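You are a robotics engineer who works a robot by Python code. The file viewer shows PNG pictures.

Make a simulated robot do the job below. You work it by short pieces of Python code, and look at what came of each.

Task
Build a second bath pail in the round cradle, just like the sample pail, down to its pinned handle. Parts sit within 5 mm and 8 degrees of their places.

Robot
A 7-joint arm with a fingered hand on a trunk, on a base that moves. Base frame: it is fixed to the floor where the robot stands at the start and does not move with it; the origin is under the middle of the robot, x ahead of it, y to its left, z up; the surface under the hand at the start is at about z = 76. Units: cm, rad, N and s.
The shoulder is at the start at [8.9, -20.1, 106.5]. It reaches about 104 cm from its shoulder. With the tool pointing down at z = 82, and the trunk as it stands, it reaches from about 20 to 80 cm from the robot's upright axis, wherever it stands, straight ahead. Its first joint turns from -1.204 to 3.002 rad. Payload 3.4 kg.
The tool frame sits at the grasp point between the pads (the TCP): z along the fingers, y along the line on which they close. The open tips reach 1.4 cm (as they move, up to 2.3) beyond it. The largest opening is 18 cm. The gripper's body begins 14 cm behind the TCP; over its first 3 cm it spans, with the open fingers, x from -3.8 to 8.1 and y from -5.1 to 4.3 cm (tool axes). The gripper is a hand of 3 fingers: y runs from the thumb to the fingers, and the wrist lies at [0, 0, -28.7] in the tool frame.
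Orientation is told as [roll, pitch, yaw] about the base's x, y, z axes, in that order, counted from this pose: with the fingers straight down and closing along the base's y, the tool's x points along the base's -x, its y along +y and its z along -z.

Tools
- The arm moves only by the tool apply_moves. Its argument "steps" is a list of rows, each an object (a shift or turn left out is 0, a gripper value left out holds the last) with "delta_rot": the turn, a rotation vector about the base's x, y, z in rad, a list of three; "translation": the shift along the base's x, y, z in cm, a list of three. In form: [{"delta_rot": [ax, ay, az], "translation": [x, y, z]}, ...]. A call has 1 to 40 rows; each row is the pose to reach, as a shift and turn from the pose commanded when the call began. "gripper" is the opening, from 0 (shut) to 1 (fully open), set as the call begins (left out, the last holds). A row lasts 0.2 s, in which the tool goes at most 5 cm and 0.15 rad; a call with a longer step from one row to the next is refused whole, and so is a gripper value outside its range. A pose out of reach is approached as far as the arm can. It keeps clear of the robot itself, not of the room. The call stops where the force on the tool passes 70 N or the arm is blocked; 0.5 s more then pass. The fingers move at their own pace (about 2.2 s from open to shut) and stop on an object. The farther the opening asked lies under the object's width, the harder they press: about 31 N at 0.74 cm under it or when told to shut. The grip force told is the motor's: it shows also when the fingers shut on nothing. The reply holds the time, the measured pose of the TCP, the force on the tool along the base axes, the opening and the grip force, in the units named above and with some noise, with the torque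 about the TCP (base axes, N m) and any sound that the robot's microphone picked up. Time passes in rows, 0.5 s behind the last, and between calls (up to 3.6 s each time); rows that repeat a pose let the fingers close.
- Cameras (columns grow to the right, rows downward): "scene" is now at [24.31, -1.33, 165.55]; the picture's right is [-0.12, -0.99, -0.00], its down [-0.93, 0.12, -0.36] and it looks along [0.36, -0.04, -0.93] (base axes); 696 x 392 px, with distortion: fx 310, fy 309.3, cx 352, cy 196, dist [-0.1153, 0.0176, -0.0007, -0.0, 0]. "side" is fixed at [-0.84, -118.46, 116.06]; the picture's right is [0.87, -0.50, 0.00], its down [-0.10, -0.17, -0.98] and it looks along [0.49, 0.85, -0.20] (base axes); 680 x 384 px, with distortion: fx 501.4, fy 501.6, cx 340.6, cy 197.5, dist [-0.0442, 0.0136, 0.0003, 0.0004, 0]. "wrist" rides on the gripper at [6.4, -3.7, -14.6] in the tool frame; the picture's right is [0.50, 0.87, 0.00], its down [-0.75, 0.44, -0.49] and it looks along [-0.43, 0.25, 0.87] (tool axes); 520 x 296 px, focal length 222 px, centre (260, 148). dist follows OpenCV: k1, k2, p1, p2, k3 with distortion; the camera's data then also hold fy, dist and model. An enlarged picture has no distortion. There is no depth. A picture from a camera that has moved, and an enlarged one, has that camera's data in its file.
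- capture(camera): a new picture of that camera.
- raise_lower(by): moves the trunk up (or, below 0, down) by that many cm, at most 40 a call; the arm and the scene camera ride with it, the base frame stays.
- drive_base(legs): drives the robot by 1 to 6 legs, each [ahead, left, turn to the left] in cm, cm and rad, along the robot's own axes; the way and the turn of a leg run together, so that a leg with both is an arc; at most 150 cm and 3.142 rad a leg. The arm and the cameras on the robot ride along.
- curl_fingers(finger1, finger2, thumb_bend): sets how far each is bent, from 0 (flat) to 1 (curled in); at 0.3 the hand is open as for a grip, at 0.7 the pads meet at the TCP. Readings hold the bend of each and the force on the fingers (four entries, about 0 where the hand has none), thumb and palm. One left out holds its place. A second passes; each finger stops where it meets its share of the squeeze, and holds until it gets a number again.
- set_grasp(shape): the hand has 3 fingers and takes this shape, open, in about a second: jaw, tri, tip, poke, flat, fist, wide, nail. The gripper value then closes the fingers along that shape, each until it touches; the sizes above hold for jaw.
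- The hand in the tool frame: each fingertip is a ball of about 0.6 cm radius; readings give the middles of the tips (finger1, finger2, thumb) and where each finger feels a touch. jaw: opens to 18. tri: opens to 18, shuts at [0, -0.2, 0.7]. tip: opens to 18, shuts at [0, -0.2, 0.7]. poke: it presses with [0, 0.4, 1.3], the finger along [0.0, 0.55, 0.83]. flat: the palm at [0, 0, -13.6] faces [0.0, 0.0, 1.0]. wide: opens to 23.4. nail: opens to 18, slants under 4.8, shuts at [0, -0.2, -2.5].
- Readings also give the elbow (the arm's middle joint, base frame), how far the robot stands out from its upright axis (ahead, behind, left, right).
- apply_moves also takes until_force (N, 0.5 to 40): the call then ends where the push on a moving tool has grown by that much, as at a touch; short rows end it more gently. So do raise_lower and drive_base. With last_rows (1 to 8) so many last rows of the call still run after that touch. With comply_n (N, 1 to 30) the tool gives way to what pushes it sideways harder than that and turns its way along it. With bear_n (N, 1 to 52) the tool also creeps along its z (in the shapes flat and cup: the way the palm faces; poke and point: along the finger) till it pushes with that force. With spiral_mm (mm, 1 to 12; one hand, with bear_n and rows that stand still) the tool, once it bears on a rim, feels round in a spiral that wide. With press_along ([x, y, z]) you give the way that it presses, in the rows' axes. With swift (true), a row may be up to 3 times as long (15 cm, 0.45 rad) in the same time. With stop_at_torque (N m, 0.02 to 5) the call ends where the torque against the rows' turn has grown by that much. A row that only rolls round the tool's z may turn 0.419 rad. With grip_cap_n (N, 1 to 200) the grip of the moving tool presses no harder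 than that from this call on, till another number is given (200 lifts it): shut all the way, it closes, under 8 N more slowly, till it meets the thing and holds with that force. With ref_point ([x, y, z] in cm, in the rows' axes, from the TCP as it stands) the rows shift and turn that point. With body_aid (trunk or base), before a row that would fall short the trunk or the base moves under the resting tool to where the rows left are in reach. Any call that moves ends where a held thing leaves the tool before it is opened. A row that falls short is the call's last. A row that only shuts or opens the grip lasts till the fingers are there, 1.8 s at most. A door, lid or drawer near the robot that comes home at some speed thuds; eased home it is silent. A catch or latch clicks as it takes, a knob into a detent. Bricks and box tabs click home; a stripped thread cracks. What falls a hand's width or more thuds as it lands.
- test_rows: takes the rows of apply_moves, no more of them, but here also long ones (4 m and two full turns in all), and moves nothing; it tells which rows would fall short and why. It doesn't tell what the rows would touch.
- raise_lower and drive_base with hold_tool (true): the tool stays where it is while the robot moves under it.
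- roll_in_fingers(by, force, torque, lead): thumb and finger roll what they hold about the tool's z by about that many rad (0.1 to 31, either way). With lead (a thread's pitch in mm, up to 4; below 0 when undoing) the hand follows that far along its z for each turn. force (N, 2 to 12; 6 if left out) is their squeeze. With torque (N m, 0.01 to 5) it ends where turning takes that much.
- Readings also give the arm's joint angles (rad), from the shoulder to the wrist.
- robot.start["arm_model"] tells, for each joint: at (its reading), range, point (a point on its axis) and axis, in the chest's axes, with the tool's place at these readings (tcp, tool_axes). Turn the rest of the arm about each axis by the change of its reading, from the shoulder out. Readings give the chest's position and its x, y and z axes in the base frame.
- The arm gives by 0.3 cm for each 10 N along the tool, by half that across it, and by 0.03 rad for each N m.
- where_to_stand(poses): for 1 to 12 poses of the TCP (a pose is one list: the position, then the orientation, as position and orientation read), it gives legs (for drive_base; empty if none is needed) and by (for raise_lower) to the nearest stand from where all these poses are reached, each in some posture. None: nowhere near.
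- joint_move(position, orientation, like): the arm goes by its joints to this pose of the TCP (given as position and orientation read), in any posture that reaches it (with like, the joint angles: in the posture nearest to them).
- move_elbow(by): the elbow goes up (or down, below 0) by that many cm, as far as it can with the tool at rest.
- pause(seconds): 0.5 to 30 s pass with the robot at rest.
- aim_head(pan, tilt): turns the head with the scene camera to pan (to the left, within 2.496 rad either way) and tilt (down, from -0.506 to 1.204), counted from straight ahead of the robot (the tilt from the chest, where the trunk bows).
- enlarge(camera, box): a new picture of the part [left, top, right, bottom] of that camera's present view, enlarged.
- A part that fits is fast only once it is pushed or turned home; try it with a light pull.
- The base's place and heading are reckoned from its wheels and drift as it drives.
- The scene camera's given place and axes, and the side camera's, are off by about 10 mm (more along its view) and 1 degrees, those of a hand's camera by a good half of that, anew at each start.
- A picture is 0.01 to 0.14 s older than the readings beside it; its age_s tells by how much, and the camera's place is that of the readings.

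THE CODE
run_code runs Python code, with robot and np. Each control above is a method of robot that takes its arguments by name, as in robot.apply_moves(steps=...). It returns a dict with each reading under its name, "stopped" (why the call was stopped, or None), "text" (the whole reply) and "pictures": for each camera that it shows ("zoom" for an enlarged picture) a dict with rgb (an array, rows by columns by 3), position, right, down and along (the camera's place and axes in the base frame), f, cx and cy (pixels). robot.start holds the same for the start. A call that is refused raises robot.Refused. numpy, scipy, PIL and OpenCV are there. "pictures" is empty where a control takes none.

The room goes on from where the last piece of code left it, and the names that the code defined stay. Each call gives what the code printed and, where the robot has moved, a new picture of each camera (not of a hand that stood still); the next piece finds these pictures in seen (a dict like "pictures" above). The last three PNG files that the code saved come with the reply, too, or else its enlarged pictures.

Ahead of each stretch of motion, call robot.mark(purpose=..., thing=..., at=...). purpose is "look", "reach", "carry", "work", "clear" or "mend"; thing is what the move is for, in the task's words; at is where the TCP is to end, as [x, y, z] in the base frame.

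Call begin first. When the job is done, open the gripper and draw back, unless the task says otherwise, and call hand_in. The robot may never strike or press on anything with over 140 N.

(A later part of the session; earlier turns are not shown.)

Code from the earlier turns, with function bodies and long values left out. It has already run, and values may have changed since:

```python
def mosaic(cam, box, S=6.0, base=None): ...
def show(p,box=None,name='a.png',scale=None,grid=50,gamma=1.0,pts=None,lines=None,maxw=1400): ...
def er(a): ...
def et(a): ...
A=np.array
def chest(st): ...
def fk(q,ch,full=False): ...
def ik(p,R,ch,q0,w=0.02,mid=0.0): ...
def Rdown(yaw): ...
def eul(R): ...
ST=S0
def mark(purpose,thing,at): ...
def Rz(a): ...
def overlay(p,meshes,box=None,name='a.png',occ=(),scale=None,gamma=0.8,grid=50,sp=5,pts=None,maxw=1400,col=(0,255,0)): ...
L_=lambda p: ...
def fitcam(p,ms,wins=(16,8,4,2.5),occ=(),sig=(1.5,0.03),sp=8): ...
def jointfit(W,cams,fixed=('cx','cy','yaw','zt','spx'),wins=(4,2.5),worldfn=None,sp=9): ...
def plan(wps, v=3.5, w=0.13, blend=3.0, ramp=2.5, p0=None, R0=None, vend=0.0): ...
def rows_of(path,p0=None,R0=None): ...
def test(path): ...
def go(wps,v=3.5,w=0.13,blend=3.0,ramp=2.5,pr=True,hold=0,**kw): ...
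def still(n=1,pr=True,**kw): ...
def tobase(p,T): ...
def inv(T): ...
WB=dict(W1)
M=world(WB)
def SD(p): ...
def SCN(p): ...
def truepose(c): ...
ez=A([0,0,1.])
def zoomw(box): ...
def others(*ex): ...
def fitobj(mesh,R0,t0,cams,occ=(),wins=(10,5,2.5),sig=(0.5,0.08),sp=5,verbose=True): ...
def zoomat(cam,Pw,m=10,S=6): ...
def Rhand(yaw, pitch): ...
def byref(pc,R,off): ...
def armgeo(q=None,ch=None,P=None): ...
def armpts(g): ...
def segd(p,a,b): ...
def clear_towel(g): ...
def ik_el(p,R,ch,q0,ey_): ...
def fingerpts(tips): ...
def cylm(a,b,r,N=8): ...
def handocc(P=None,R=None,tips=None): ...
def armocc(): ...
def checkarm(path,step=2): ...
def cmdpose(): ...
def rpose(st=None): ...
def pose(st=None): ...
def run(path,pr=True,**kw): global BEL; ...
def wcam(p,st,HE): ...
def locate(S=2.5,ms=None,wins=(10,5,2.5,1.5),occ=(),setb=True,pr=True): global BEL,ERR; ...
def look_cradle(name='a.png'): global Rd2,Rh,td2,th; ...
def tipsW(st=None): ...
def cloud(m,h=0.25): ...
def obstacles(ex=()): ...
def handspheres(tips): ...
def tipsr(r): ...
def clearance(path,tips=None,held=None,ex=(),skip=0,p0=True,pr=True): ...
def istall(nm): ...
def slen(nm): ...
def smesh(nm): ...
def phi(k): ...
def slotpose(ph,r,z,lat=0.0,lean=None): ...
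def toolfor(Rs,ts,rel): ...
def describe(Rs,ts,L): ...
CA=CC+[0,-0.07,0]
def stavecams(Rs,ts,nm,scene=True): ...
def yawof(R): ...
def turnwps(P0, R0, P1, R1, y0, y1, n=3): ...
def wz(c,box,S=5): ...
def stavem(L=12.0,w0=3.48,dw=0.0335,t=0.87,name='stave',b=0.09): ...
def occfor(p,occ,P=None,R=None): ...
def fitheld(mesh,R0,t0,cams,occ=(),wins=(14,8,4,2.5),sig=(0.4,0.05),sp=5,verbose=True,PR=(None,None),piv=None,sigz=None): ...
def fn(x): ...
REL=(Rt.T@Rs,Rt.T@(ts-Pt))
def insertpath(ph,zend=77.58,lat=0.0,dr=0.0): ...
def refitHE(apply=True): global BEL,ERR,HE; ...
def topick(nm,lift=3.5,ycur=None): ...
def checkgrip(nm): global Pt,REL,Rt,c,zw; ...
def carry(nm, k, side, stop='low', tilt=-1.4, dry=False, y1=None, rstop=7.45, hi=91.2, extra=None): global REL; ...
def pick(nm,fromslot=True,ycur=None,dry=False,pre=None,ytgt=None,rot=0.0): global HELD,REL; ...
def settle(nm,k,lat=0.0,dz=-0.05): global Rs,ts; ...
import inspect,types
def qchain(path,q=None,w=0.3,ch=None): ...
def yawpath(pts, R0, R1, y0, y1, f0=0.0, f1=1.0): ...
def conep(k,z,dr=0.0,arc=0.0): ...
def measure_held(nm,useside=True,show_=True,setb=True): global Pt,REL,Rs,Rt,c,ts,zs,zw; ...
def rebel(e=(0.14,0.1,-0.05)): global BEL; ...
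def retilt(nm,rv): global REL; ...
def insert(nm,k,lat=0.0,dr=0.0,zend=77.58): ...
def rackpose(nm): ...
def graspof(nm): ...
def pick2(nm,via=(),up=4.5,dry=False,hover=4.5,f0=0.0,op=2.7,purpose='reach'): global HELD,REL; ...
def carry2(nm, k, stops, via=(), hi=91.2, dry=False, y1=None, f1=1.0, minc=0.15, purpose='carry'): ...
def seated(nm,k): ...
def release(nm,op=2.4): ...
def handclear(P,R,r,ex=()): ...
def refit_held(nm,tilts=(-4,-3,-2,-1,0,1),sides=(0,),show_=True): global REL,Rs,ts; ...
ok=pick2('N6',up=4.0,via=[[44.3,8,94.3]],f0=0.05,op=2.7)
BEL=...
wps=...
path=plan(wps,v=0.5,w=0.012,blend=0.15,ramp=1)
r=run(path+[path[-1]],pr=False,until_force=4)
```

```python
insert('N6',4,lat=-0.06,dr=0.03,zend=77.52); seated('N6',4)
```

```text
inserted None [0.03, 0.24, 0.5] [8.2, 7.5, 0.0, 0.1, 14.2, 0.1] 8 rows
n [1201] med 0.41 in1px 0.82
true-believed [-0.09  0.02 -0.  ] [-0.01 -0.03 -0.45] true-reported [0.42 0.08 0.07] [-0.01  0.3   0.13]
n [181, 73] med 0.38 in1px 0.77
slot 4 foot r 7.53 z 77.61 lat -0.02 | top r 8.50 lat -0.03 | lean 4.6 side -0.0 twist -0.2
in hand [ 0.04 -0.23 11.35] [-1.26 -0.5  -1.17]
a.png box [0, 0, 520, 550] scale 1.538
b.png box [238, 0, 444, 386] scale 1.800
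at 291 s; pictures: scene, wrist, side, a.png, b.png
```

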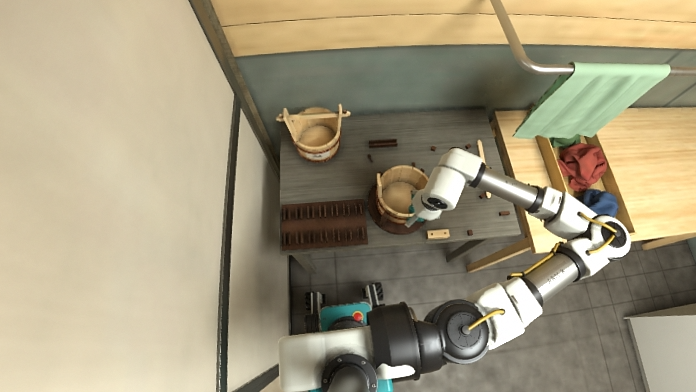

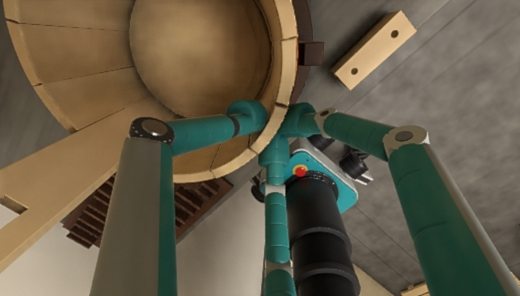

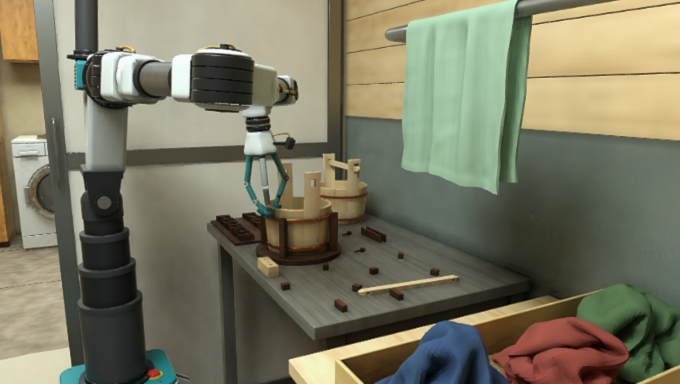

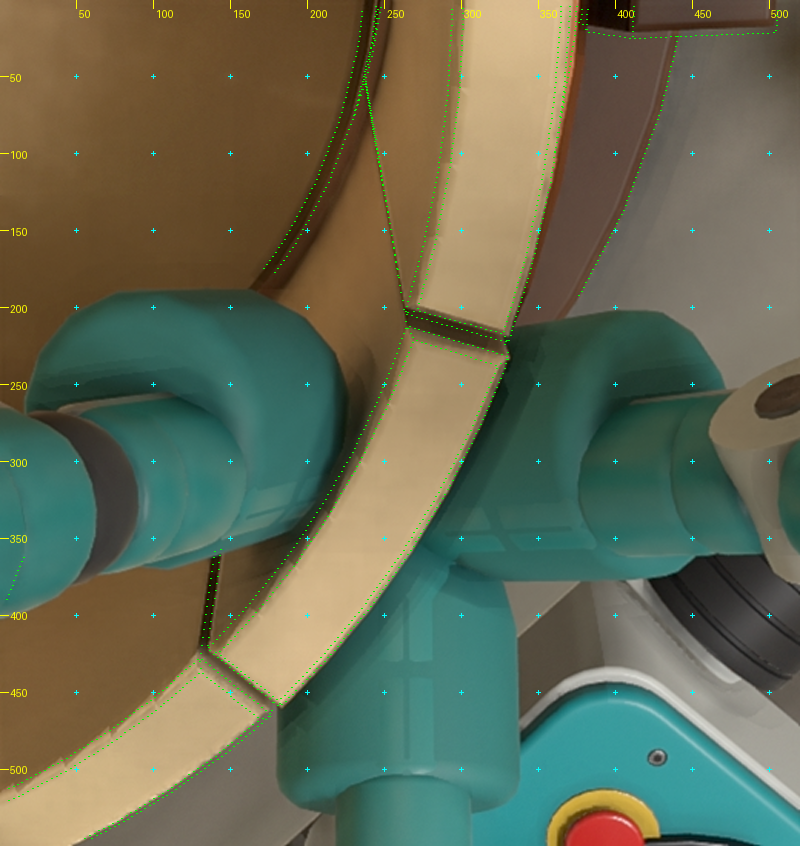

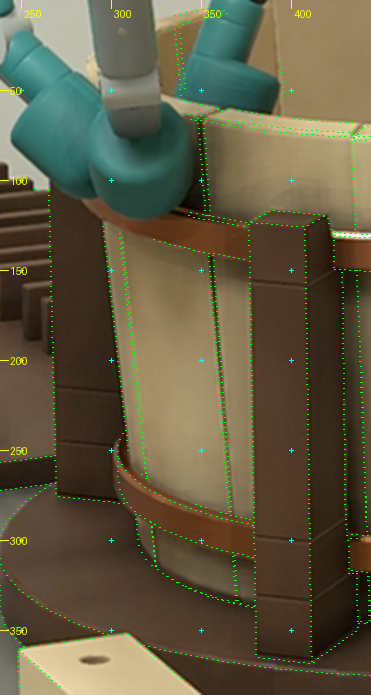

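```python
zs=zoomat('side',M['handle'].V,12); overlay(zs,[M['handle']],name='a.png',maxw=1500,grid=50)
zs2=zoomat('side',M['shandle'].V,14); show(zs2,name='b.png',maxw=1400,grid=50)
zc=zoomat('scene',M['shandle'].V,10); show(zc,name='c.png',maxw=1400,grid=50)
```

```text
a.png box [0, 0, 757, 387] scale 1.982
b.png box [0, 0, 681, 385] scale 2.056
c.png box [0, 0, 732, 410] scale 1.913
at 291 s; pictures: a.png, b.png, c.png
```

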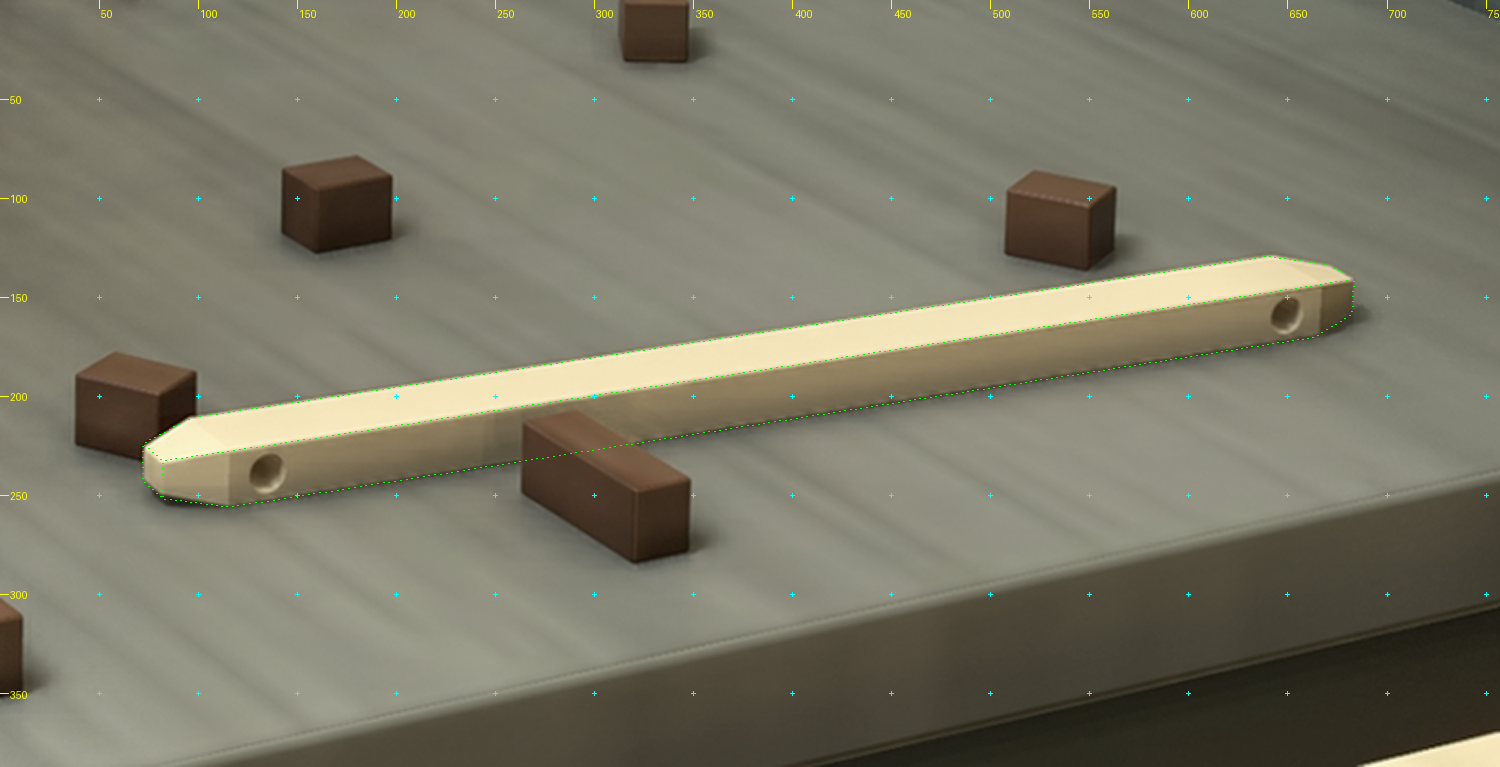

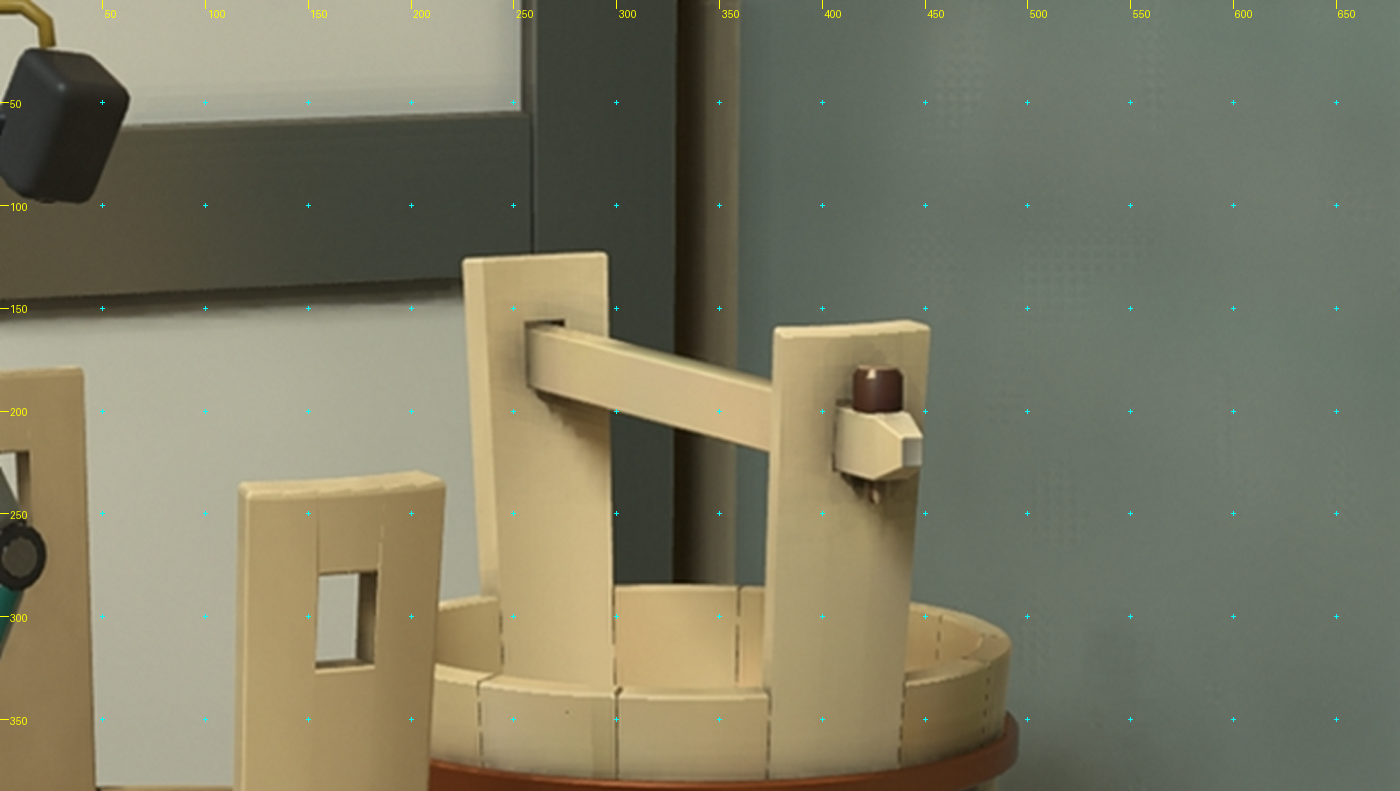

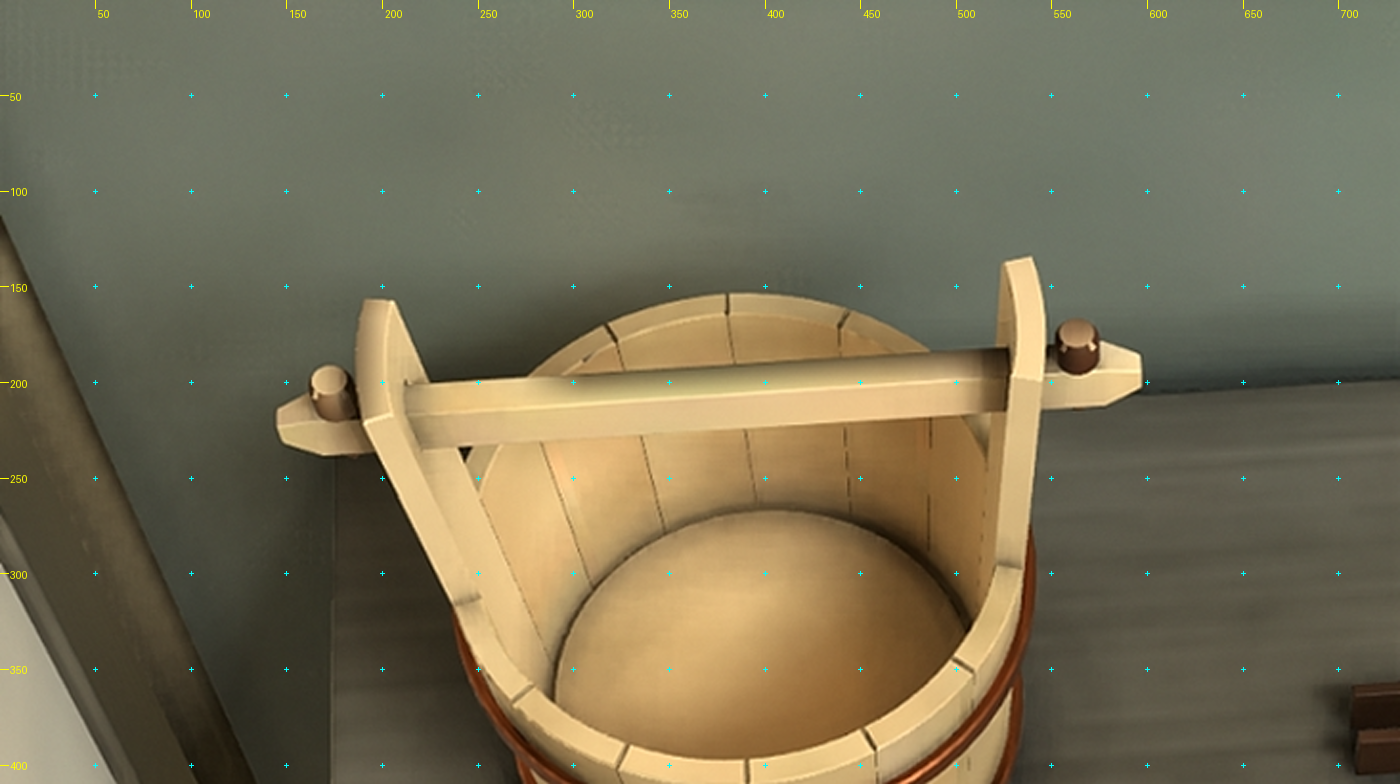

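```python
AX=er(phi(0)); print(AX)
def Rbar(b,u,beta):
    n=np.cross(b,u); z=np.cos(beta)*n+np.sin(beta)*b; return np.stack([np.cross(u,z),u,z],1)
hy=WB['hyaw']; b0=er(hy); u0=-et(hy); hc=A([WB['hx'],WB['hy'],WB['hz']])
BETA=np.radians(15)
Ppick=hc-b0*(12.4-3.0)+[0,0,0.7]; Rpick=Rbar(b0,u0,BETA)
Rthr=Rbar(AX,ez,BETA); Pthr0=CA+[0,0,96.35]+AX*(-9.5-1-21.8); Pthr1=CA+[0,0,96.35]+AX*(-9.5-2.2)
def Rhor(head,pitch=0.0):
    z=er(head)*np.cos(pitch)-ez*np.sin(pitch); y=-ez*np.cos(pitch)-er(head)*np.sin(pitch); return np.stack([np.cross(y,z),y,z],1)
PI1=CA+[0,0,99.0]-AX*10.6; RI1=Rhor(phi(0)); PI2=CA+[0,0,99.0]+AX*10.6; RI2=Rhor(phi(0)-np.pi)
lim=np.array(robot.start['arm_model']['range'])
def sols(P,R,ch,n=60,seed=0):
    rng=np.random.default_rng(seed); out=[]
    for i in range(n):
        q0=lim[:,0]+(lim[:,1]-lim[:,0])*rng.uniform(0.15,0.85,7)
        q,e=ik(P,R,ch,q0,w=0.02)
        if e<0.02: out.append((np.minimum(q-lim[:,0],lim[:,1]-q).min(),q))
    out.sort(key=lambda t:-t[0]); return out
ch=chest(ST); print(ch)
for nm,(P_,R_) in dict(pick=(Ppick,Rpick),thr0=(Pthr0,Rthr),thr1=(Pthr1,Rthr),I1=(PI1,RI1),I2=(PI2,RI2)).items():
    s=sols(P_,R_,ch,25); print(nm,len(s))
    for m_,q in s[:5]: g=armgeo(q,P=P_); print('   ',round(m_,2),q,g['elbow'],clear_towel(g))
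```

```text
[0.04 1.   0.  ]
(array([  9.95,  21.41, 120.72]), array([[ 1.  , -0.  ,  0.06],
       [ 0.  ,  1.  , -0.01],
       [-0.06,  0.01,  1.  ]]))
Traceback (most recent call last):
  File "code125", line 16, in sols
    q,e=ik(P,R,ch,q0,w=0.02)
        ~~^^^^^^^^^^^^^^^^^^
  File "code17", line 19, in ik
    s=least_squares(res,np.clip(q0,RNG[:,0]+.03,RNG[:,1]-.03),bounds=(RNG[:,0]+.02,RNG[:,1]-.02)); return s.x,np.linalg.norm(s.fun[:6])
  File "code17", line 18, in res
    a,b=fk(q,ch); return np.r_[(a-p),30*Rot.from_matrix(b@R.T).as_rotvec(),w*(q-q0),mid*(q-RNG.mean(1))/(RNG[:,1]-RNG[:,0])]
        ~~^^^^^^
  File "code17", line 8, in fk
    pts.append(R@PT[i]+t); axs.append(R@AX[i])
                                      ~^~~~~~
ValueError: matmul: Input operand 1 does not have enough dimensions (has 0, gufunc core with signature (n?,k),(k,m?)->(n?,m?) requires 1)
at 291 s; pictures: none, as the robot has not moved
```

```python
AX=np.array(robot.start['arm_model']['axis'],float); AX/=np.linalg.norm(AX,axis=1)[:,None]
BAR=er(phi(0))
def names(co):
    s=set(co.co_names)
    for k in co.co_consts:
        if isinstance(k,types.CodeType): s|=names(k)
    return s
used=set()
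for k,v in list(globals().items()):
    if isinstance(v,types.FunctionType) and v.__globals__ is globals(): used|=names(v.__code__)
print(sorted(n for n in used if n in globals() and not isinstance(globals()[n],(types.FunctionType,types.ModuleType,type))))
print(fk(np.array(ST['joint angles']),chest(ST))[0],rpose()[0])
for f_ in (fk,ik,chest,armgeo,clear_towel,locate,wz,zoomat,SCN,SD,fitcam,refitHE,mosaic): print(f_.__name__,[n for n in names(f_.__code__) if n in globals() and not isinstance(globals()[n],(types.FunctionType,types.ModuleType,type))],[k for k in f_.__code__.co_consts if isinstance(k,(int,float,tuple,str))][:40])
```

```text
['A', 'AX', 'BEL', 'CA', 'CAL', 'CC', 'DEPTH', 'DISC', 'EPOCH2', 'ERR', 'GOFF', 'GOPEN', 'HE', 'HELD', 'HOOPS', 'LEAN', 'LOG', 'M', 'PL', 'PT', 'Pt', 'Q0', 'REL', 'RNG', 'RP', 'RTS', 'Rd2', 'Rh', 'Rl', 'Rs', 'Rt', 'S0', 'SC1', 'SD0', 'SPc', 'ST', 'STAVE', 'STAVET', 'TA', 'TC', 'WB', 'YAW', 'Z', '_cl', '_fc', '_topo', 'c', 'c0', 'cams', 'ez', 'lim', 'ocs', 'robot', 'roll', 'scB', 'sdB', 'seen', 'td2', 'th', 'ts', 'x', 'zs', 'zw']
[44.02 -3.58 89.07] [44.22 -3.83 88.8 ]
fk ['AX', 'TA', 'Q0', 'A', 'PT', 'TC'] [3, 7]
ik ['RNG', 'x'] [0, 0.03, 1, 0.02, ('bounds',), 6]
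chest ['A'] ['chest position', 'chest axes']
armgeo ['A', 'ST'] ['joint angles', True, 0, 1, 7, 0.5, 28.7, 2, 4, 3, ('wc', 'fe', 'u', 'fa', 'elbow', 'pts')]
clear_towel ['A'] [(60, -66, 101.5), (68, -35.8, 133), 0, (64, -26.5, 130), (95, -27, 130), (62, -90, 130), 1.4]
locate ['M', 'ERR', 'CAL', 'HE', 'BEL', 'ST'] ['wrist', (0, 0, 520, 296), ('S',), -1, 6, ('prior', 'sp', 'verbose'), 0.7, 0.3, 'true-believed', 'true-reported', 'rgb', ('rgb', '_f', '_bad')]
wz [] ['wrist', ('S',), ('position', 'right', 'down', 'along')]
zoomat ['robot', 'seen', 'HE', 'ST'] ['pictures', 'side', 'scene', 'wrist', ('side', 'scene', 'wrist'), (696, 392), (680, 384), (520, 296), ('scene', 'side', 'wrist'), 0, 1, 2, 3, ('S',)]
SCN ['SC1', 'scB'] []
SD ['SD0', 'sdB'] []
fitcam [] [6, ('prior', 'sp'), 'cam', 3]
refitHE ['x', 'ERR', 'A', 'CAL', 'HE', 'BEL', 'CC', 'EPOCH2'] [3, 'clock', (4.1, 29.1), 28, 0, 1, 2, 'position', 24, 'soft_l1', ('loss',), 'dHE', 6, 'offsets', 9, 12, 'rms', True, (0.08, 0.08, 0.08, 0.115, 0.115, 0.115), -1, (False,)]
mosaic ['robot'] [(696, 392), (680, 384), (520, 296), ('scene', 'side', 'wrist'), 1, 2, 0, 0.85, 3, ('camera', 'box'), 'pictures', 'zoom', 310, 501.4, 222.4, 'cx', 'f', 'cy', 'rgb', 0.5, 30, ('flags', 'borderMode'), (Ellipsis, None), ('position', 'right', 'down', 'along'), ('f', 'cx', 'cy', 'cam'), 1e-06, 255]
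at 291 s; pictures: none, as the robot has not moved
```

```python
Rthr=Rbar(BAR,ez,BETA); Pthr0=CA+[0,0,96.35]+BAR*(-9.5-1-21.8); Pthr1=CA+[0,0,96.35]+BAR*(-9.5-2.2)
PI1=CA+[0,0,99.0]-BAR*10.6; PI2=CA+[0,0,99.0]+BAR*10.6
KEY=dict(pick=(Ppick,Rpick),thr0=(Pthr0,Rthr),thr1=(Pthr1,Rthr),I1=(PI1,RI1),I2=(PI2,RI2))
def geo(q,ch,P_): return armgeo(q,ch,P_)
for nm,(P_,R_) in KEY.items():
    s=sols(P_,R_,ch,25); print(nm,len(s))
    for m_,q in s[:5]: g=armgeo(q,P=P_); print('   ',round(m_,2),q,g['elbow'],clear_towel(g))
```

```text
pick 23
    0.99 [ 1.23  1.58 -1.57  1.53 -1.58  0.9  -1.48] [ 14.37 -36.8  119.31] [ 9.11 24.56]
    0.99 [ 0.68  1.58 -1.03  1.53 -1.57  0.9  -1.48] [ 14.41 -36.8  119.4 ] [ 9.11 24.56]
    0.99 [ 0.61  1.58 -0.96  1.53 -1.57  0.9  -1.48] [ 14.41 -36.8  119.42] [ 9.11 24.56]
    0.99 [ 0.56  1.58 -0.91  1.53 -1.57  0.9  -1.48] [ 14.42 -36.8  119.43] [ 9.11 24.56]
    0.81 [-0.34  1.46  0.12  1.53 -1.69  1.02 -1.49] [ 13.04 -36.6  115.75] [ 9.11 24.6 ]
thr0 19
    0.77 [-0.27  0.36  0.97  1.65 -1.18  1.07  1.76] [  1.87 -14.47  86.85] [32.42 46.07]
    0.76 [-0.26  0.36  0.98  1.65 -1.2   1.09  1.76] [  2.3 -14.2  86.6] [32.42 46.07]
    0.64 [-0.51  0.51  0.8   1.69 -0.84  0.82  1.58] [ -4.   -18.96  91.86] [32.38 46.03]
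    0.49 [ 0.98  1.92 -1.93  2.02  1.27  0.95  0.  ] [  2.63 -35.52 125.85] [32.29 46.48]
    0.49 [ 0.94  1.92 -1.89  2.02  1.28  0.97 -0.  ] [  3.09 -35.58 126.18] [32.29 46.48]
thr1 16
    0.36 [-0.53  0.18  0.61  2.15 -1.3   0.62  1.81] [-7.2  -7.09 87.95] [34.9  46.18]
    0.35 [-0.63  0.31  0.51  2.16 -1.12  0.44  1.67] [ -9.37 -11.68  90.96] [34.84 46.13]
    0.31 [-0.73  0.44  0.41  2.2  -0.78  0.26  1.37] [-10.63 -15.97  94.32] [34.67 46.05]
    0.18 [ 0.32  1.76 -1.36  2.14 -1.57 -1.07  2.82] [ 11.14 -36.69 124.86] [31.82 42.8 ]
    0.18 [ 0.83  1.77 -1.79  2.14 -1.62 -0.97  2.83] [  8.05 -36.69 123.15] [31.81 44.66]
I1 19
    0.4 [ 1.05  1.4  -1.64  1.32  0.04  1.61 -2.22] [ 19.7  -35.63 114.93] [ 4.02 26.99]
    0.4 [ 1.04  1.4  -1.63  1.32  0.04  1.61 -2.22] [ 19.68 -35.62 114.87] [ 4.02 26.99]
    0.39 [ 0.69  1.37 -1.19  1.3  -0.05  1.62 -2.14] [ 18.78 -35.41 112.69] [ 4.07 26.97]
    0.33 [ 0.24  1.19 -0.45  1.24 -0.33  1.67 -1.92] [ 17.25 -33.48 105.68] [ 4.24 26.95]
    0.33 [ 0.23  1.18 -0.43  1.24 -0.34  1.68 -1.91] [ 17.23 -33.37 105.42] [ 4.25 26.95]
I2 0
at 291 s; pictures: none, as the robot has not moved
```

```python
def Rpin(head): return Rdown(head-np.pi/2)
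KEY['pin1']=(A([73.8,5.8,77.5]),Rpin(np.radians(196.5))); KEY['pin2']=(A([68.4,-10.4,77.5]),Rpin(np.radians(190.5)))
def best(P_,R_,ch_,seeds):
    out=[]
    for q0 in seeds:
        q,e=ik(P_,R_,ch_,A(q0),w=0.01,mid=0.3)
        if e<0.05: out.append((np.minimum(q-lim[:,0],lim[:,1]-q).min(),q))
    out.sort(key=lambda t:-t[0]); return out
rng=np.random.default_rng(1); SEEDS=[lim[:,0]+(lim[:,1]-lim[:,0])*rng.uniform(0.15,0.85,7) for i in range(8)]
import time; t0=time.time()
for dx,dy,dz in ((0,0,10),(0,0,20),(-10,0,10)):
    ch_=(A([8.8+dx,21.7+dy,120.7+dz]),np.eye(3)); print('--',dx,dy,dz)
    for nm,(P_,R_) in KEY.items():
        s=best(P_,R_,ch_,SEEDS); 
        print(nm,[(round(m_,2),q) for m_,q in s[:1]],[(round(m_,2),q) for m_,q in s if q[5]*s[0][1][5]<0][:1])
    print(time.time()-t0)
```

```text
-- 0 0 10
pick [(np.float64(1.18), array([ 0.44,  1.39, -0.95,  1.33, -1.64,  0.79, -1.54]))] [(np.float64(0.81), array([-0.12,  1.16, -0.2 ,  1.71,  1.01, -1.08,  1.95]))]
thr0 [(np.float64(0.73), array([-0.37,  0.35,  0.94,  1.79,  1.93, -1.  , -1.29]))] [(np.float64(0.43), array([-0.72,  0.71,  0.4 ,  1.58, -0.08,  0.67,  0.86]))]
thr1 [(np.float64(0.41), array([-0.74,  0.46,  0.18,  2.05, -0.15,  0.27,  0.6 ]))] [(np.float64(0.25), array([-0.69,  0.3 ,  0.49,  2.26,  1.79, -0.39, -1.24]))]
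I1 [(np.float64(0.23), array([ 0.35,  1.03, -0.7 ,  0.94, -0.39,  1.78, -2.1 ]))] [(np.float64(0.02), array([ 1.37,  1.1 , -2.18,  0.96, -2.84, -1.75,  0.88]))]
I2 [] []
pin1 [(np.float64(0.77), array([ 1.22,  0.42, -1.61,  0.81, -1.68,  1.23,  0.12]))] [(np.float64(0.02), array([ 0.71, -0.14, -0.06,  1.  , -0.07, -1.72,  2.98]))]
pin2 [(np.float64(0.78), array([ 1.13,  0.78, -1.48,  1.04, -1.73,  1.23,  0.09]))] []
13.792208671569824
-- 0 0 20
pick [(np.float64(1.06), array([ 0.48,  1.21, -1.11,  1.1 , -1.58,  0.64, -1.66]))] [(np.float64(1.04), array([ 0.  ,  0.99, -0.36,  1.47,  0.91, -0.96,  1.85]))]
thr0 [(np.float64(0.72), array([-0.28,  0.32,  0.91,  1.49,  1.98, -1.1 , -1.57]))] [(np.float64(0.57), array([-0.59,  0.77,  0.1 ,  1.34,  0.19,  0.81,  0.57]))]
thr1 [(np.float64(0.55), array([-0.56,  0.16,  0.51,  1.97,  2.01, -0.62, -1.63]))] [(np.float64(0.5), array([-0.65,  0.46,  0.03,  1.81,  0.1 ,  0.43,  0.3 ]))]
I1 [(np.float64(0.07), array([ 0.54,  0.84, -1.12,  0.49, -0.28,  1.93, -2.36]))] [(np.float64(0.02), array([ 0.4 ,  0.76, -0.09,  0.78,  2.22, -1.99,  1.31]))]
I2 [] []
pin1 [(np.float64(0.41), array([ 1.07,  0.25, -1.54,  0.44, -1.7 ,  1.1 , -0.07]))] [(np.float64(0.18), array([ 0.92,  0.27, -1.27,  0.89,  1.02, -1.26, -2.82]))]
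pin2 [(np.float64(0.74), array([ 1.01,  0.64, -1.49,  0.77, -1.71,  1.07, -0.04]))] []
28.077787399291992
-- -10 0 10
pick [(np.float64(0.97), array([ 0.77,  1.15, -1.1 ,  1.  , -1.66,  0.92, -1.65]))] [(np.float64(0.83), array([ 0.38,  0.99, -0.51,  1.39,  0.99, -1.18,  1.82]))]
thr0 [(np.float64(0.86), array([-0.21,  0.46,  0.75,  1.66,  1.86, -0.86, -1.27]))] [(np.float64(0.85), array([ 0.04,  1.5 , -1.01,  1.66,  1.37,  0.94, -0.02]))]
thr1 [(np.float64(0.6), array([-0.45,  0.54,  0.05,  1.92, -0.09,  0.15,  0.6 ]))] [(np.float64(0.12), array([ 0.13,  1.36, -1.  ,  1.73, -1.68, -0.81,  2.89]))]
I1 [(np.float64(0.02), array([ 0.94,  0.79, -1.76,  0.34,  0.18,  1.99, -2.25]))] [(np.float64(0.02), array([ 0.8 ,  0.77, -0.38,  0.57,  2.31, -1.99,  1.4 ]))]
I2 [] []
pin1 [] []
pin2 [(np.float64(0.28), array([ 1.45, -0.03,  2.29,  0.79,  1.1 ,  1.  , -0.84]))] []
41.88554620742798
at 291 s; pictures: none, as the robot has not moved
```

```python
qc=A([1.6,0.6,-1.6,1.8,-1.6,1.4,0.0])
SEED2=[qc,A([2.0,0.0,-1.6,1.5,-0.8,1.8,1.5]),A([2.2,0.2,-1.6,1.5,1.5,-1.6,0.0]),A([1.5,0.0,-1.0,1.6,-2.3,1.7,2.0]),A([0.5,0.0,0.0,1.6,1.5,1.7,-1.0]),A([1.8,0.0,-1.6,1.6,2.0,1.7,-1.5])]
t0=time.time()
for dx,dy,dz in ((0,0,0),(0,0,12),(0,0,22)):
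    ch_=(A([8.8+dx,21.7+dy,120.7+dz]),np.eye(3)); print('--',dx,dy,dz)
    for hd in (-75,-60,-45,-25):
        for pt in (0,15):
            s=best(PI2,Rhor(np.radians(hd),np.radians(pt)),ch_,SEED2)
            print(hd,pt,[(round(m_,2),q,armgeo(q,ch_,PI2)['elbow']) for m_,q in s[:1]])
    print(time.time()-t0)
```

```text
-- 0 0 0
-75 0 [(np.float64(0.1), array([ 0.18, -0.3 , -0.72,  1.88,  1.18,  1.91,  0.89]), array([19.2 , 15.24, 85.59]))]
-75 15 [(np.float64(0.03), array([ 0.22, -0.37, -0.66,  2.  ,  1.32,  1.98,  0.78]), array([20.78, 17.56, 87.01]))]
-60 0 [(np.float64(0.21), array([ 0.04, -0.19, -0.8 ,  2.11,  1.31,  1.72,  0.86]), array([14.25, 11.32, 83.49]))]
-60 15 [(np.float64(0.13), array([ 0.1 , -0.27, -0.74,  2.22,  1.47,  1.83,  0.69]), array([16.45, 14.22, 84.64]))]
-45 0 [(np.float64(0.18), array([-0.08, -0.05, -0.82,  2.33,  1.49,  1.53,  0.83]), array([ 9.54,  6.16, 82.37]))]
-45 15 [(np.float64(0.08), array([-0.  , -0.14, -0.76,  2.44,  1.68,  1.69,  0.61]), array([12.76,  9.4 , 82.93]))]
-25 0 []
-25 15 [(np.float64(0.02), array([ 2.01, -0.07, -2.31,  2.35, -2.17,  1.99,  2.89]), array([ 45.76,   7.08, 135.16]))]
7.17492151260376
-- 0 0 12
-75 0 [(np.float64(0.09), array([ 0.08, -0.31, -0.63,  1.65,  1.26,  1.89,  1.23]), array([16.06, 15.34, 96.98]))]
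-75 15 [(np.float64(0.05), array([ 0.08, -0.35, -0.58,  1.83,  1.42,  1.9 ,  1.11]), array([16.1 , 16.63, 97.49]))]
-60 0 [(np.float64(0.22), array([-0.06, -0.18, -0.72,  1.88,  1.34,  1.69,  1.19]), array([10.48, 10.83, 95.16]))]
-60 15 [(np.float64(0.18), array([-0.05, -0.22, -0.67,  2.05,  1.54,  1.72,  1.03]), array([11.04, 12.32, 95.55]))]
-45 0 [(np.float64(0.38), array([-0.18, -0.02, -0.75,  2.09,  1.46,  1.48,  1.18]), array([ 5.78,  4.83, 94.5 ]))]
-45 15 [(np.float64(0.27), array([-0.16, -0.06, -0.7 ,  2.25,  1.72,  1.56,  0.95]), array([ 6.9 ,  6.3 , 94.53]))]
-25 0 [(np.float64(0.21), array([-0.29,  0.25, -0.73,  2.31,  1.7 ,  1.22,  1.19]), array([ 1.93, -5.57, 95.81]))]
-25 15 [(np.float64(0.06), array([-0.23,  0.23, -0.66,  2.46,  2.07,  1.37,  0.91]), array([ 4.15, -4.95, 95.26]))]
14.890608787536621
-- 0 0 22
-75 0 [(np.float64(0.04), array([ 0.08, -0.36, -0.5 ,  1.35,  1.29,  1.85,  1.54]), array([ 16.15,  16.97, 107.65]))]
-75 15 [(np.float64(0.03), array([ 0.03, -0.37, -0.48,  1.61,  1.48,  1.8 ,  1.39]), array([ 14.55,  17.12, 107.48]))]
-60 0 [(np.float64(0.18), array([-0.08, -0.22, -0.62,  1.6 ,  1.34,  1.65,  1.48]), array([ 10.02,  12.07, 105.48]))]
-60 15 [(np.float64(0.17), array([-0.11, -0.23, -0.59,  1.83,  1.57,  1.63,  1.29]), array([  9.09,  12.29, 105.55]))]
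-45 0 [(np.float64(0.35), array([-0.21, -0.05, -0.69,  1.81,  1.42,  1.44,  1.46]), array([  5.06,   5.96, 104.7 ]))]
-45 15 [(np.float64(0.34), array([-0.22, -0.06, -0.64,  2.02,  1.71,  1.45,  1.22]), array([  4.72,   5.96, 104.75]))]
-25 0 [(np.float64(0.55), array([-0.08,  0.36, -1.01,  1.63, -1.48, -1.45, -1.28]), array([  9.12,  -9.18, 105.79]))]
-25 15 [(np.float64(0.51), array([-0.05,  0.4 , -1.06,  1.86, -1.16, -1.5 , -1.5 ]), array([ 10.16, -10.51, 106.2 ]))]
24.955044269561768
at 291 s; pictures: none, as the robot has not moved
```

```python
print(eul(rpose()[1]),ST['orientation'])
def PO(P_,R_): return [float(v) for v in P_]+[float(v) for v in eul(R_)]
G1=Rz(np.radians(-120))
hp=[PO(Ppick,Rpick@G1),PO(Pthr0,Rthr@G1),PO(Pthr1,Rthr@G1)]
print('handle',robot.where_to_stand(poses=hp)['text'])
pins=[PO(*KEY['pin1']),PO(*KEY['pin2']),PO(PI1,Rhor(np.radians(80)))]
print('pins',robot.where_to_stand(poses=pins)['text'])
for hd in (-40,-55,-70,-90):
    for pt in (0,15):
        print(hd,pt,robot.where_to_stand(poses=[PO(PI2,Rhor(np.radians(hd),np.radians(pt)))])['text'].replace('\n',' '),'|',robot.where_to_stand(poses=pins+[PO(PI2,Rhor(np.radians(hd),np.radians(pt)))])['text'].replace('\n',' '))
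```

```text
[-0.11  0.01  1.73] [-0.108, 0.008, 1.725]
handle legs: []
by: 0.0
pins legs: []
by: -10.0
-40 0 legs: [] by: 0.0 | legs: [] by: -10.0
-40 15 legs: [] by: 0.0 | legs: [] by: -10.0
-55 0 legs: [] by: 0.0 | legs: [] by: -10.0
-55 15 legs: [] by: 0.0 | legs: [] by: -10.0
-70 0 legs: [] by: 0.0 | legs: [] by: -10.0
-70 15 legs: [] by: 0.0 | legs: [] by: -10.0
-90 0 legs: [] by: -20.0 | legs: [] by: -20.0
-90 15 legs: [] by: 0.0 | legs: [] by: -10.0
at 291 s; pictures: scene, wrist, side
```

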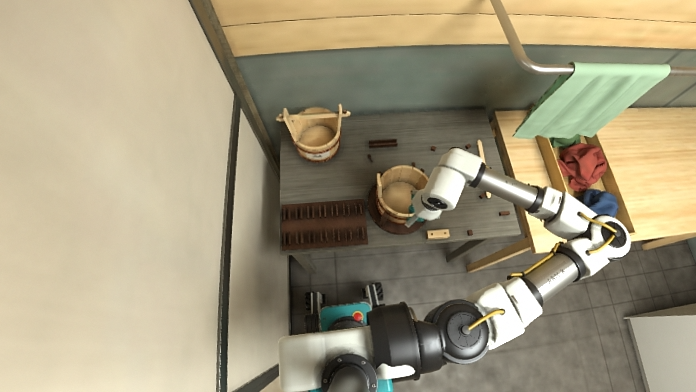

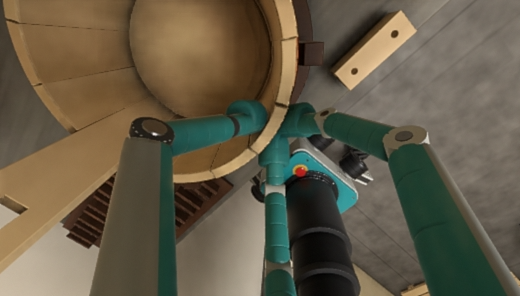

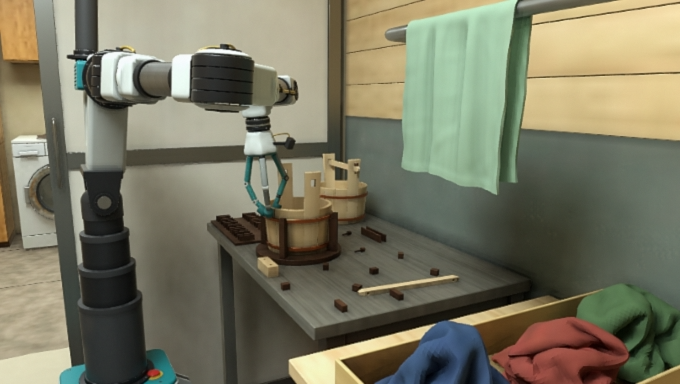

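```python
def Rswing(yaw,roll,beta=BETA):
    b=er(yaw); u=-et(yaw)*np.cos(roll)+ez*np.sin(roll); return Rbar(b,u,beta)
def swing(P0,P1,y0,y1,G,n=8):
    out=[]
    for t in np.arange(1,n+1)/n:
        zt=1-(1-t)**2
        p=P0+(P1-P0)*A([t,t,zt]); out.append((p,Rswing(y0+(y1-y0)*t,np.pi/2*t)@G))
    return out
P,R=pose()
for gam,name in ((-120,'single=finger1'),(180,'case1'),(120,'single=finger2')):
    G=Rz(np.radians(gam)); Rp=Rpick@G; yp=yawof(Rp); yp=(yp+1.6)%(2*np.pi)-1.6
    w1=[(P+[0,0,5],R)]+yawpath([P+[0,0,5],[45,-20,92],Ppick+[0,0,5]],R,Rp,yawof(R),yp)+[(Ppick,Rp)]
    w2=[(Ppick+[0,0,3],Rp)]+swing(Ppick+[0,0,3],Pthr0-BAR*1,hy,phi(0),G)
    w3=[(Pthr0+(Pthr1-Pthr0)*t,Rthr@G) for t in (0.25,0.5,0.75,1)]
    pth=plan(w1+w2+w3,v=3,w=0.12); qq=qchain(pth)
    print(name,np.degrees(yp),len(pth))
    for i in range(0,len(pth),4): g=armgeo(qq[i][0],P=pth[i][0]); print('  ',i,pth[i][0],qq[i][0],round(qq[i][1],2),clear_towel(g))
    print('  ',qq[-1])
    print(robot.test_rows(steps=rows_of(w1+w2+w3))['text'])
```

```text
single=finger1 -66.4618402579113 60
   0 [44.64 -3.75 89.57] [ 1.55  1.33 -1.54  2.28 -1.7   1.48  0.8 ] 0.0 [21.69 21.95]
   4 [44.71 -6.93 93.51] [ 1.6   1.42 -1.49  2.22 -1.57  1.55  0.36] 0.0 [21.4  17.35]
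   8 [ 44.82 -12.11  92.91] [ 1.59  1.49 -1.5   2.11 -1.53  1.58 -0.3 ] 0.0 [16.5  13.81]
   12 [ 44.94 -17.3   92.31] [ 1.58  1.53 -1.51  2.01 -1.56  1.63 -0.91] 0.0 [12.66 12.26]
   16 [ 46.13 -21.91  90.86] [ 1.57  1.54 -1.53  1.94 -1.64  1.62 -1.46] 0.0 [10.17 12.09]
   20 [ 48.49 -25.91  88.49] [ 1.54  1.55 -1.55  1.88 -1.73  1.53 -2.  ] 0.0 [ 8.34 13.09]
   24 [ 50.85 -29.91  86.11] [ 1.51  1.59 -1.59  1.81 -1.77  1.36 -2.56] 0.0 [ 7.49 15.36]
   28 [ 53.22 -33.91  83.73] [-0.18  1.88 -0.27  1.76 -1.57  0.82 -2.98] 2.48 [ 7.95 17.94]
   32 [ 54.44 -36.03  80.63] [-0.54  2.22 -0.37  1.77 -1.57  0.25 -2.98] 5.61 [ 8.26 19.63]
   36 [ 53.93 -35.94  86.7 ] [-0.53  2.55 -0.5   1.87 -1.77  0.09 -2.98] 1.58 [ 8.54 15.48]
   40 [ 53.42 -35.84  91.15] [-0.15  2.29 -0.48  2.12 -2.45  0.51 -2.96] 0.0 [15.8  19.47]
   44 [ 52.91 -35.75  94.26] [ 0.1   2.24 -0.63  2.28 -2.84  0.58 -2.98] 4.87 [21.77 25.05]
   48 [ 52.39 -35.66  95.95] [ 0.14  2.35 -0.57  2.33 -2.84  0.52 -2.98] 17.03 [23.65 26.51]
   52 [ 52.21 -31.35  96.35] [ 0.22  2.37 -0.48  2.48 -2.84  0.61 -2.98] 24.8 [27.34 29.42]
   56 [ 52.72 -19.45  96.35] [-0.04  2.34 -0.18  2.49 -2.84  0.71 -2.98] 22.04 [31.92 31.5 ]
   (array([-0.27,  2.35,  0.05,  2.49, -2.84,  0.86, -2.98]), np.float64(21.18211695897235))
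would fall short: row 8, 9, 10, 11, 12, 13, 14, 15, 16, 17, 18, 19, 20, 21, 22 (row 8: joint 7 at its end (1 is at the shoulder); short by 4.2 cm and 0.401 rad; another posture of the arm reaches the last pose; with body_aid the robot looks for a place from which the rows are in reach)
fingertips at the last pose, as now bent (base frame): [[53.3, -14.0, 95.8], [53.1, -13.5, 96.7], [53.7, -15.1, 97.0]]
case1 -7.329318048585647 69
   0 [44.64 -3.75 89.57] [ 1.55  1.33 -1.54  2.28 -1.7   1.48  0.8 ] 0.0 [21.69 21.95]
   4 [44.69 -6.17 93.6 ] [ 1.6   1.42 -1.49  2.23 -1.57  1.53  0.37] 0.0 [21.82 17.85]
   8 [ 44.78 -10.12  93.14] [ 1.58  1.5  -1.5   2.13 -1.5   1.53 -0.29] 0.0 [17.22 14.49]
   12 [ 44.87 -14.07  92.68] [ 1.57  1.52 -1.51  2.02 -1.47  1.58 -0.89] 0.0 [12.95 12.34]
   16 [ 44.96 -18.02  92.23] [ 1.57  1.51 -1.52  1.93 -1.5   1.66 -1.44] 0.0 [10.08 11.15]
   20 [ 45.9  -21.52  91.1 ] [ 1.56  1.49 -1.53  1.87 -1.58  1.69 -1.96] 0.0 [ 8.35 10.66]
   24 [ 47.7  -24.57  89.28] [ 1.55  1.48 -1.55  1.84 -1.69  1.65 -2.45] 0.0 [ 7.41 11.08]
   28 [ 49.5  -27.62  87.47] [ 1.53  1.51 -1.57  1.82 -1.77  1.55 -2.95] 0.0 [ 6.9  12.61]
   32 [ 51.3  -30.67  85.66] [ 2.31  1.36 -2.55  1.95 -1.95  1.32 -2.98] 7.85 [ 9.21 14.37]
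   36 [ 53.1  -33.72  83.85] [ 2.11  1.27 -2.55  2.02 -2.3   1.17 -2.98] 15.51 [12.18 18.44]
   40 [ 54.48 -36.04  78.81] [ 1.81  1.35 -2.55  1.84 -2.84  0.65 -2.98] 18.68 [14.29 27.12]
   44 [ 54.05 -35.96  85.46] [ 1.85  1.08 -2.55  2.13 -2.74  1.37 -2.98] 23.32 [16.87 21.  ]
   48 [ 53.54 -35.87  90.27] [ 1.88  0.77 -2.55  2.41 -2.55  1.88 -2.98] 25.97 [ 8.37 10.74]
   52 [ 53.03 -35.77  93.64] [ 1.95  0.51 -2.55  2.49 -2.37  1.99 -2.98] 28.51 [4.91 6.35]
   56 [ 52.52 -35.68  95.65] [ 2.03  0.29 -2.55  2.49 -2.26  1.99 -2.98] 33.92 [7.86 6.93]
   60 [ 52.09 -34.24  96.35] [ 2.11  0.1  -2.55  2.49 -2.22  1.99 -2.98] 39.91 [12.99 10.24]
   64 [ 52.59 -22.38  96.35] [ 2.1  -0.12 -2.55  2.49 -2.19  1.99 -2.98] 31.46 [23.84 17.2 ]
   68 [ 52.95 -14.01  96.35] [ 2.1  -0.26 -2.55  2.49 -2.19  1.99 -2.98] 25.55 [31.88 24.23]
   (array([ 2.1 , -0.26, -2.55,  2.49, -2.19,  1.99, -2.98]), np.float64(25.5481863507612))
would fall short: row 8, 9, 10, 11, 12, 13, 14, 15, 16, 17, 18, 19, 20, 21, 22, 23, 24 (row 8: joint 7 at its end (1 is at the shoulder); short by 2.2 cm and 0.262 rad; another posture of the arm reaches the last pose; with body_aid the robot looks for a place from which the rows are in reach)
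fingertips at the last pose, as now bent (base frame): [[53.4, -14.5, 96.1], [53.1, -13.4, 96.1], [53.4, -14.0, 97.7]]
single=finger2 51.80320416074 77
   0 [44.64 -3.75 89.58] [ 1.55  1.33 -1.54  2.28 -1.7   1.48  0.8 ] 0.0 [21.69 21.94]
   4 [44.68 -5.75 93.64] [ 1.61  1.41 -1.49  2.25 -1.58  1.52  0.39] 0.0 [22.23 18.42]
   8 [44.75 -8.99 93.27] [ 1.59  1.51 -1.5   2.17 -1.51  1.49 -0.27] 0.0 [18.5 15.6]
   12 [ 44.83 -12.22  92.9 ] [ 1.57  1.54 -1.51  2.06 -1.46  1.51 -0.89] 0.0 [14.2  13.58]
   16 [ 44.9  -15.46  92.52] [ 1.56  1.54 -1.52  1.96 -1.43  1.58 -1.46] 0.0 [10.71 12.09]
   20 [ 44.97 -18.69  92.15] [ 1.56  1.51 -1.52  1.87 -1.46  1.66 -2.  ] 0.0 [ 8.27 10.97]
   24 [ 45.88 -21.49  91.12] [ 1.56  1.47 -1.53  1.81 -1.54  1.71 -2.5 ] 0.0 [ 6.75 10.16]
   28 [ 47.35 -23.98  89.63] [ 1.58  1.45 -1.57  1.78 -1.64  1.7  -2.98] 0.03 [ 6.25 10.15]
   32 [ 48.83 -26.48  88.15] [ 2.33  1.24 -2.55  1.97 -1.74  1.45 -2.98] 8.26 [11.04 11.63]
   36 [ 50.3  -28.97  86.67] [ 2.17  1.1  -2.55  2.12 -2.05  1.4  -2.98] 15.14 [14.46 16.49]
   40 [ 51.78 -31.47  85.18] [ 1.99  0.99 -2.55  2.23 -2.37  1.43 -2.98] 21.59 [13.56 16.62]
   44 [ 53.25 -33.97  83.7 ] [ 1.8   0.89 -2.55  2.26 -2.65  1.51 -2.98] 28.92 [11.65 15.07]
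   48 [ 54.48 -36.04  79.59] [ 1.62  0.84 -2.55  2.08 -2.84  1.4  -2.98] 35.28 [12.26 15.59]
   52 [ 54.08 -35.97  85.16] [ 1.74  0.35 -2.55  2.49 -2.27  1.92 -2.98] 38.1 [0.81 0.41]
   56 [ 53.56 -35.87  90.08] [ 1.73  0.04 -2.55  2.49 -1.96  1.99 -2.98] 39.8 [10.84  3.07]
   60 [ 53.05 -35.78  93.54] [ 1.75 -0.25 -2.55  2.49 -1.72  1.99 -2.98] 41.9 [19.55 10.81]
   64 [ 52.53 -35.68  95.62] [ 1.83 -0.38 -2.55  2.49 -1.62  1.99 -2.98] 45.14 [23.52 14.76]
   68 [ 52.08 -34.46  96.35] [ 1.97 -0.38 -2.55  2.49 -1.66  1.99 -2.98] 49.33 [24.7  16.15]
   72 [ 52.59 -22.49  96.35] [ 2.   -0.38 -2.55  2.49 -1.75  1.99 -2.98] 42.71 [32.34 23.4 ]
   76 [ 52.95 -14.01  96.35] [ 2.02 -0.38 -2.55  2.49 -1.83  1.99 -2.98] 39.22 [37.54 28.48]
   (array([ 2.02, -0.38, -2.55,  2.49, -1.83,  1.99, -2.98]), np.float64(39.21791807761637))
would fall short: row 7, 8, 9, 10, 11, 12, 13, 14, 15, 16, 17 (row 7: joint 7 at its end (1 is at the shoulder); short by 1.6 cm and 0.227 rad; another posture of the arm reaches the last pose; with body_aid the robot looks for a place from which the rows are in reach)
fingertips at the last pose, as now bent (base frame): [[53.4, -14.5, 96.6], [53.2, -14.0, 95.7], [53.2, -12.9, 97.0]]
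at 291 s; pictures: scene, wrist, side
```

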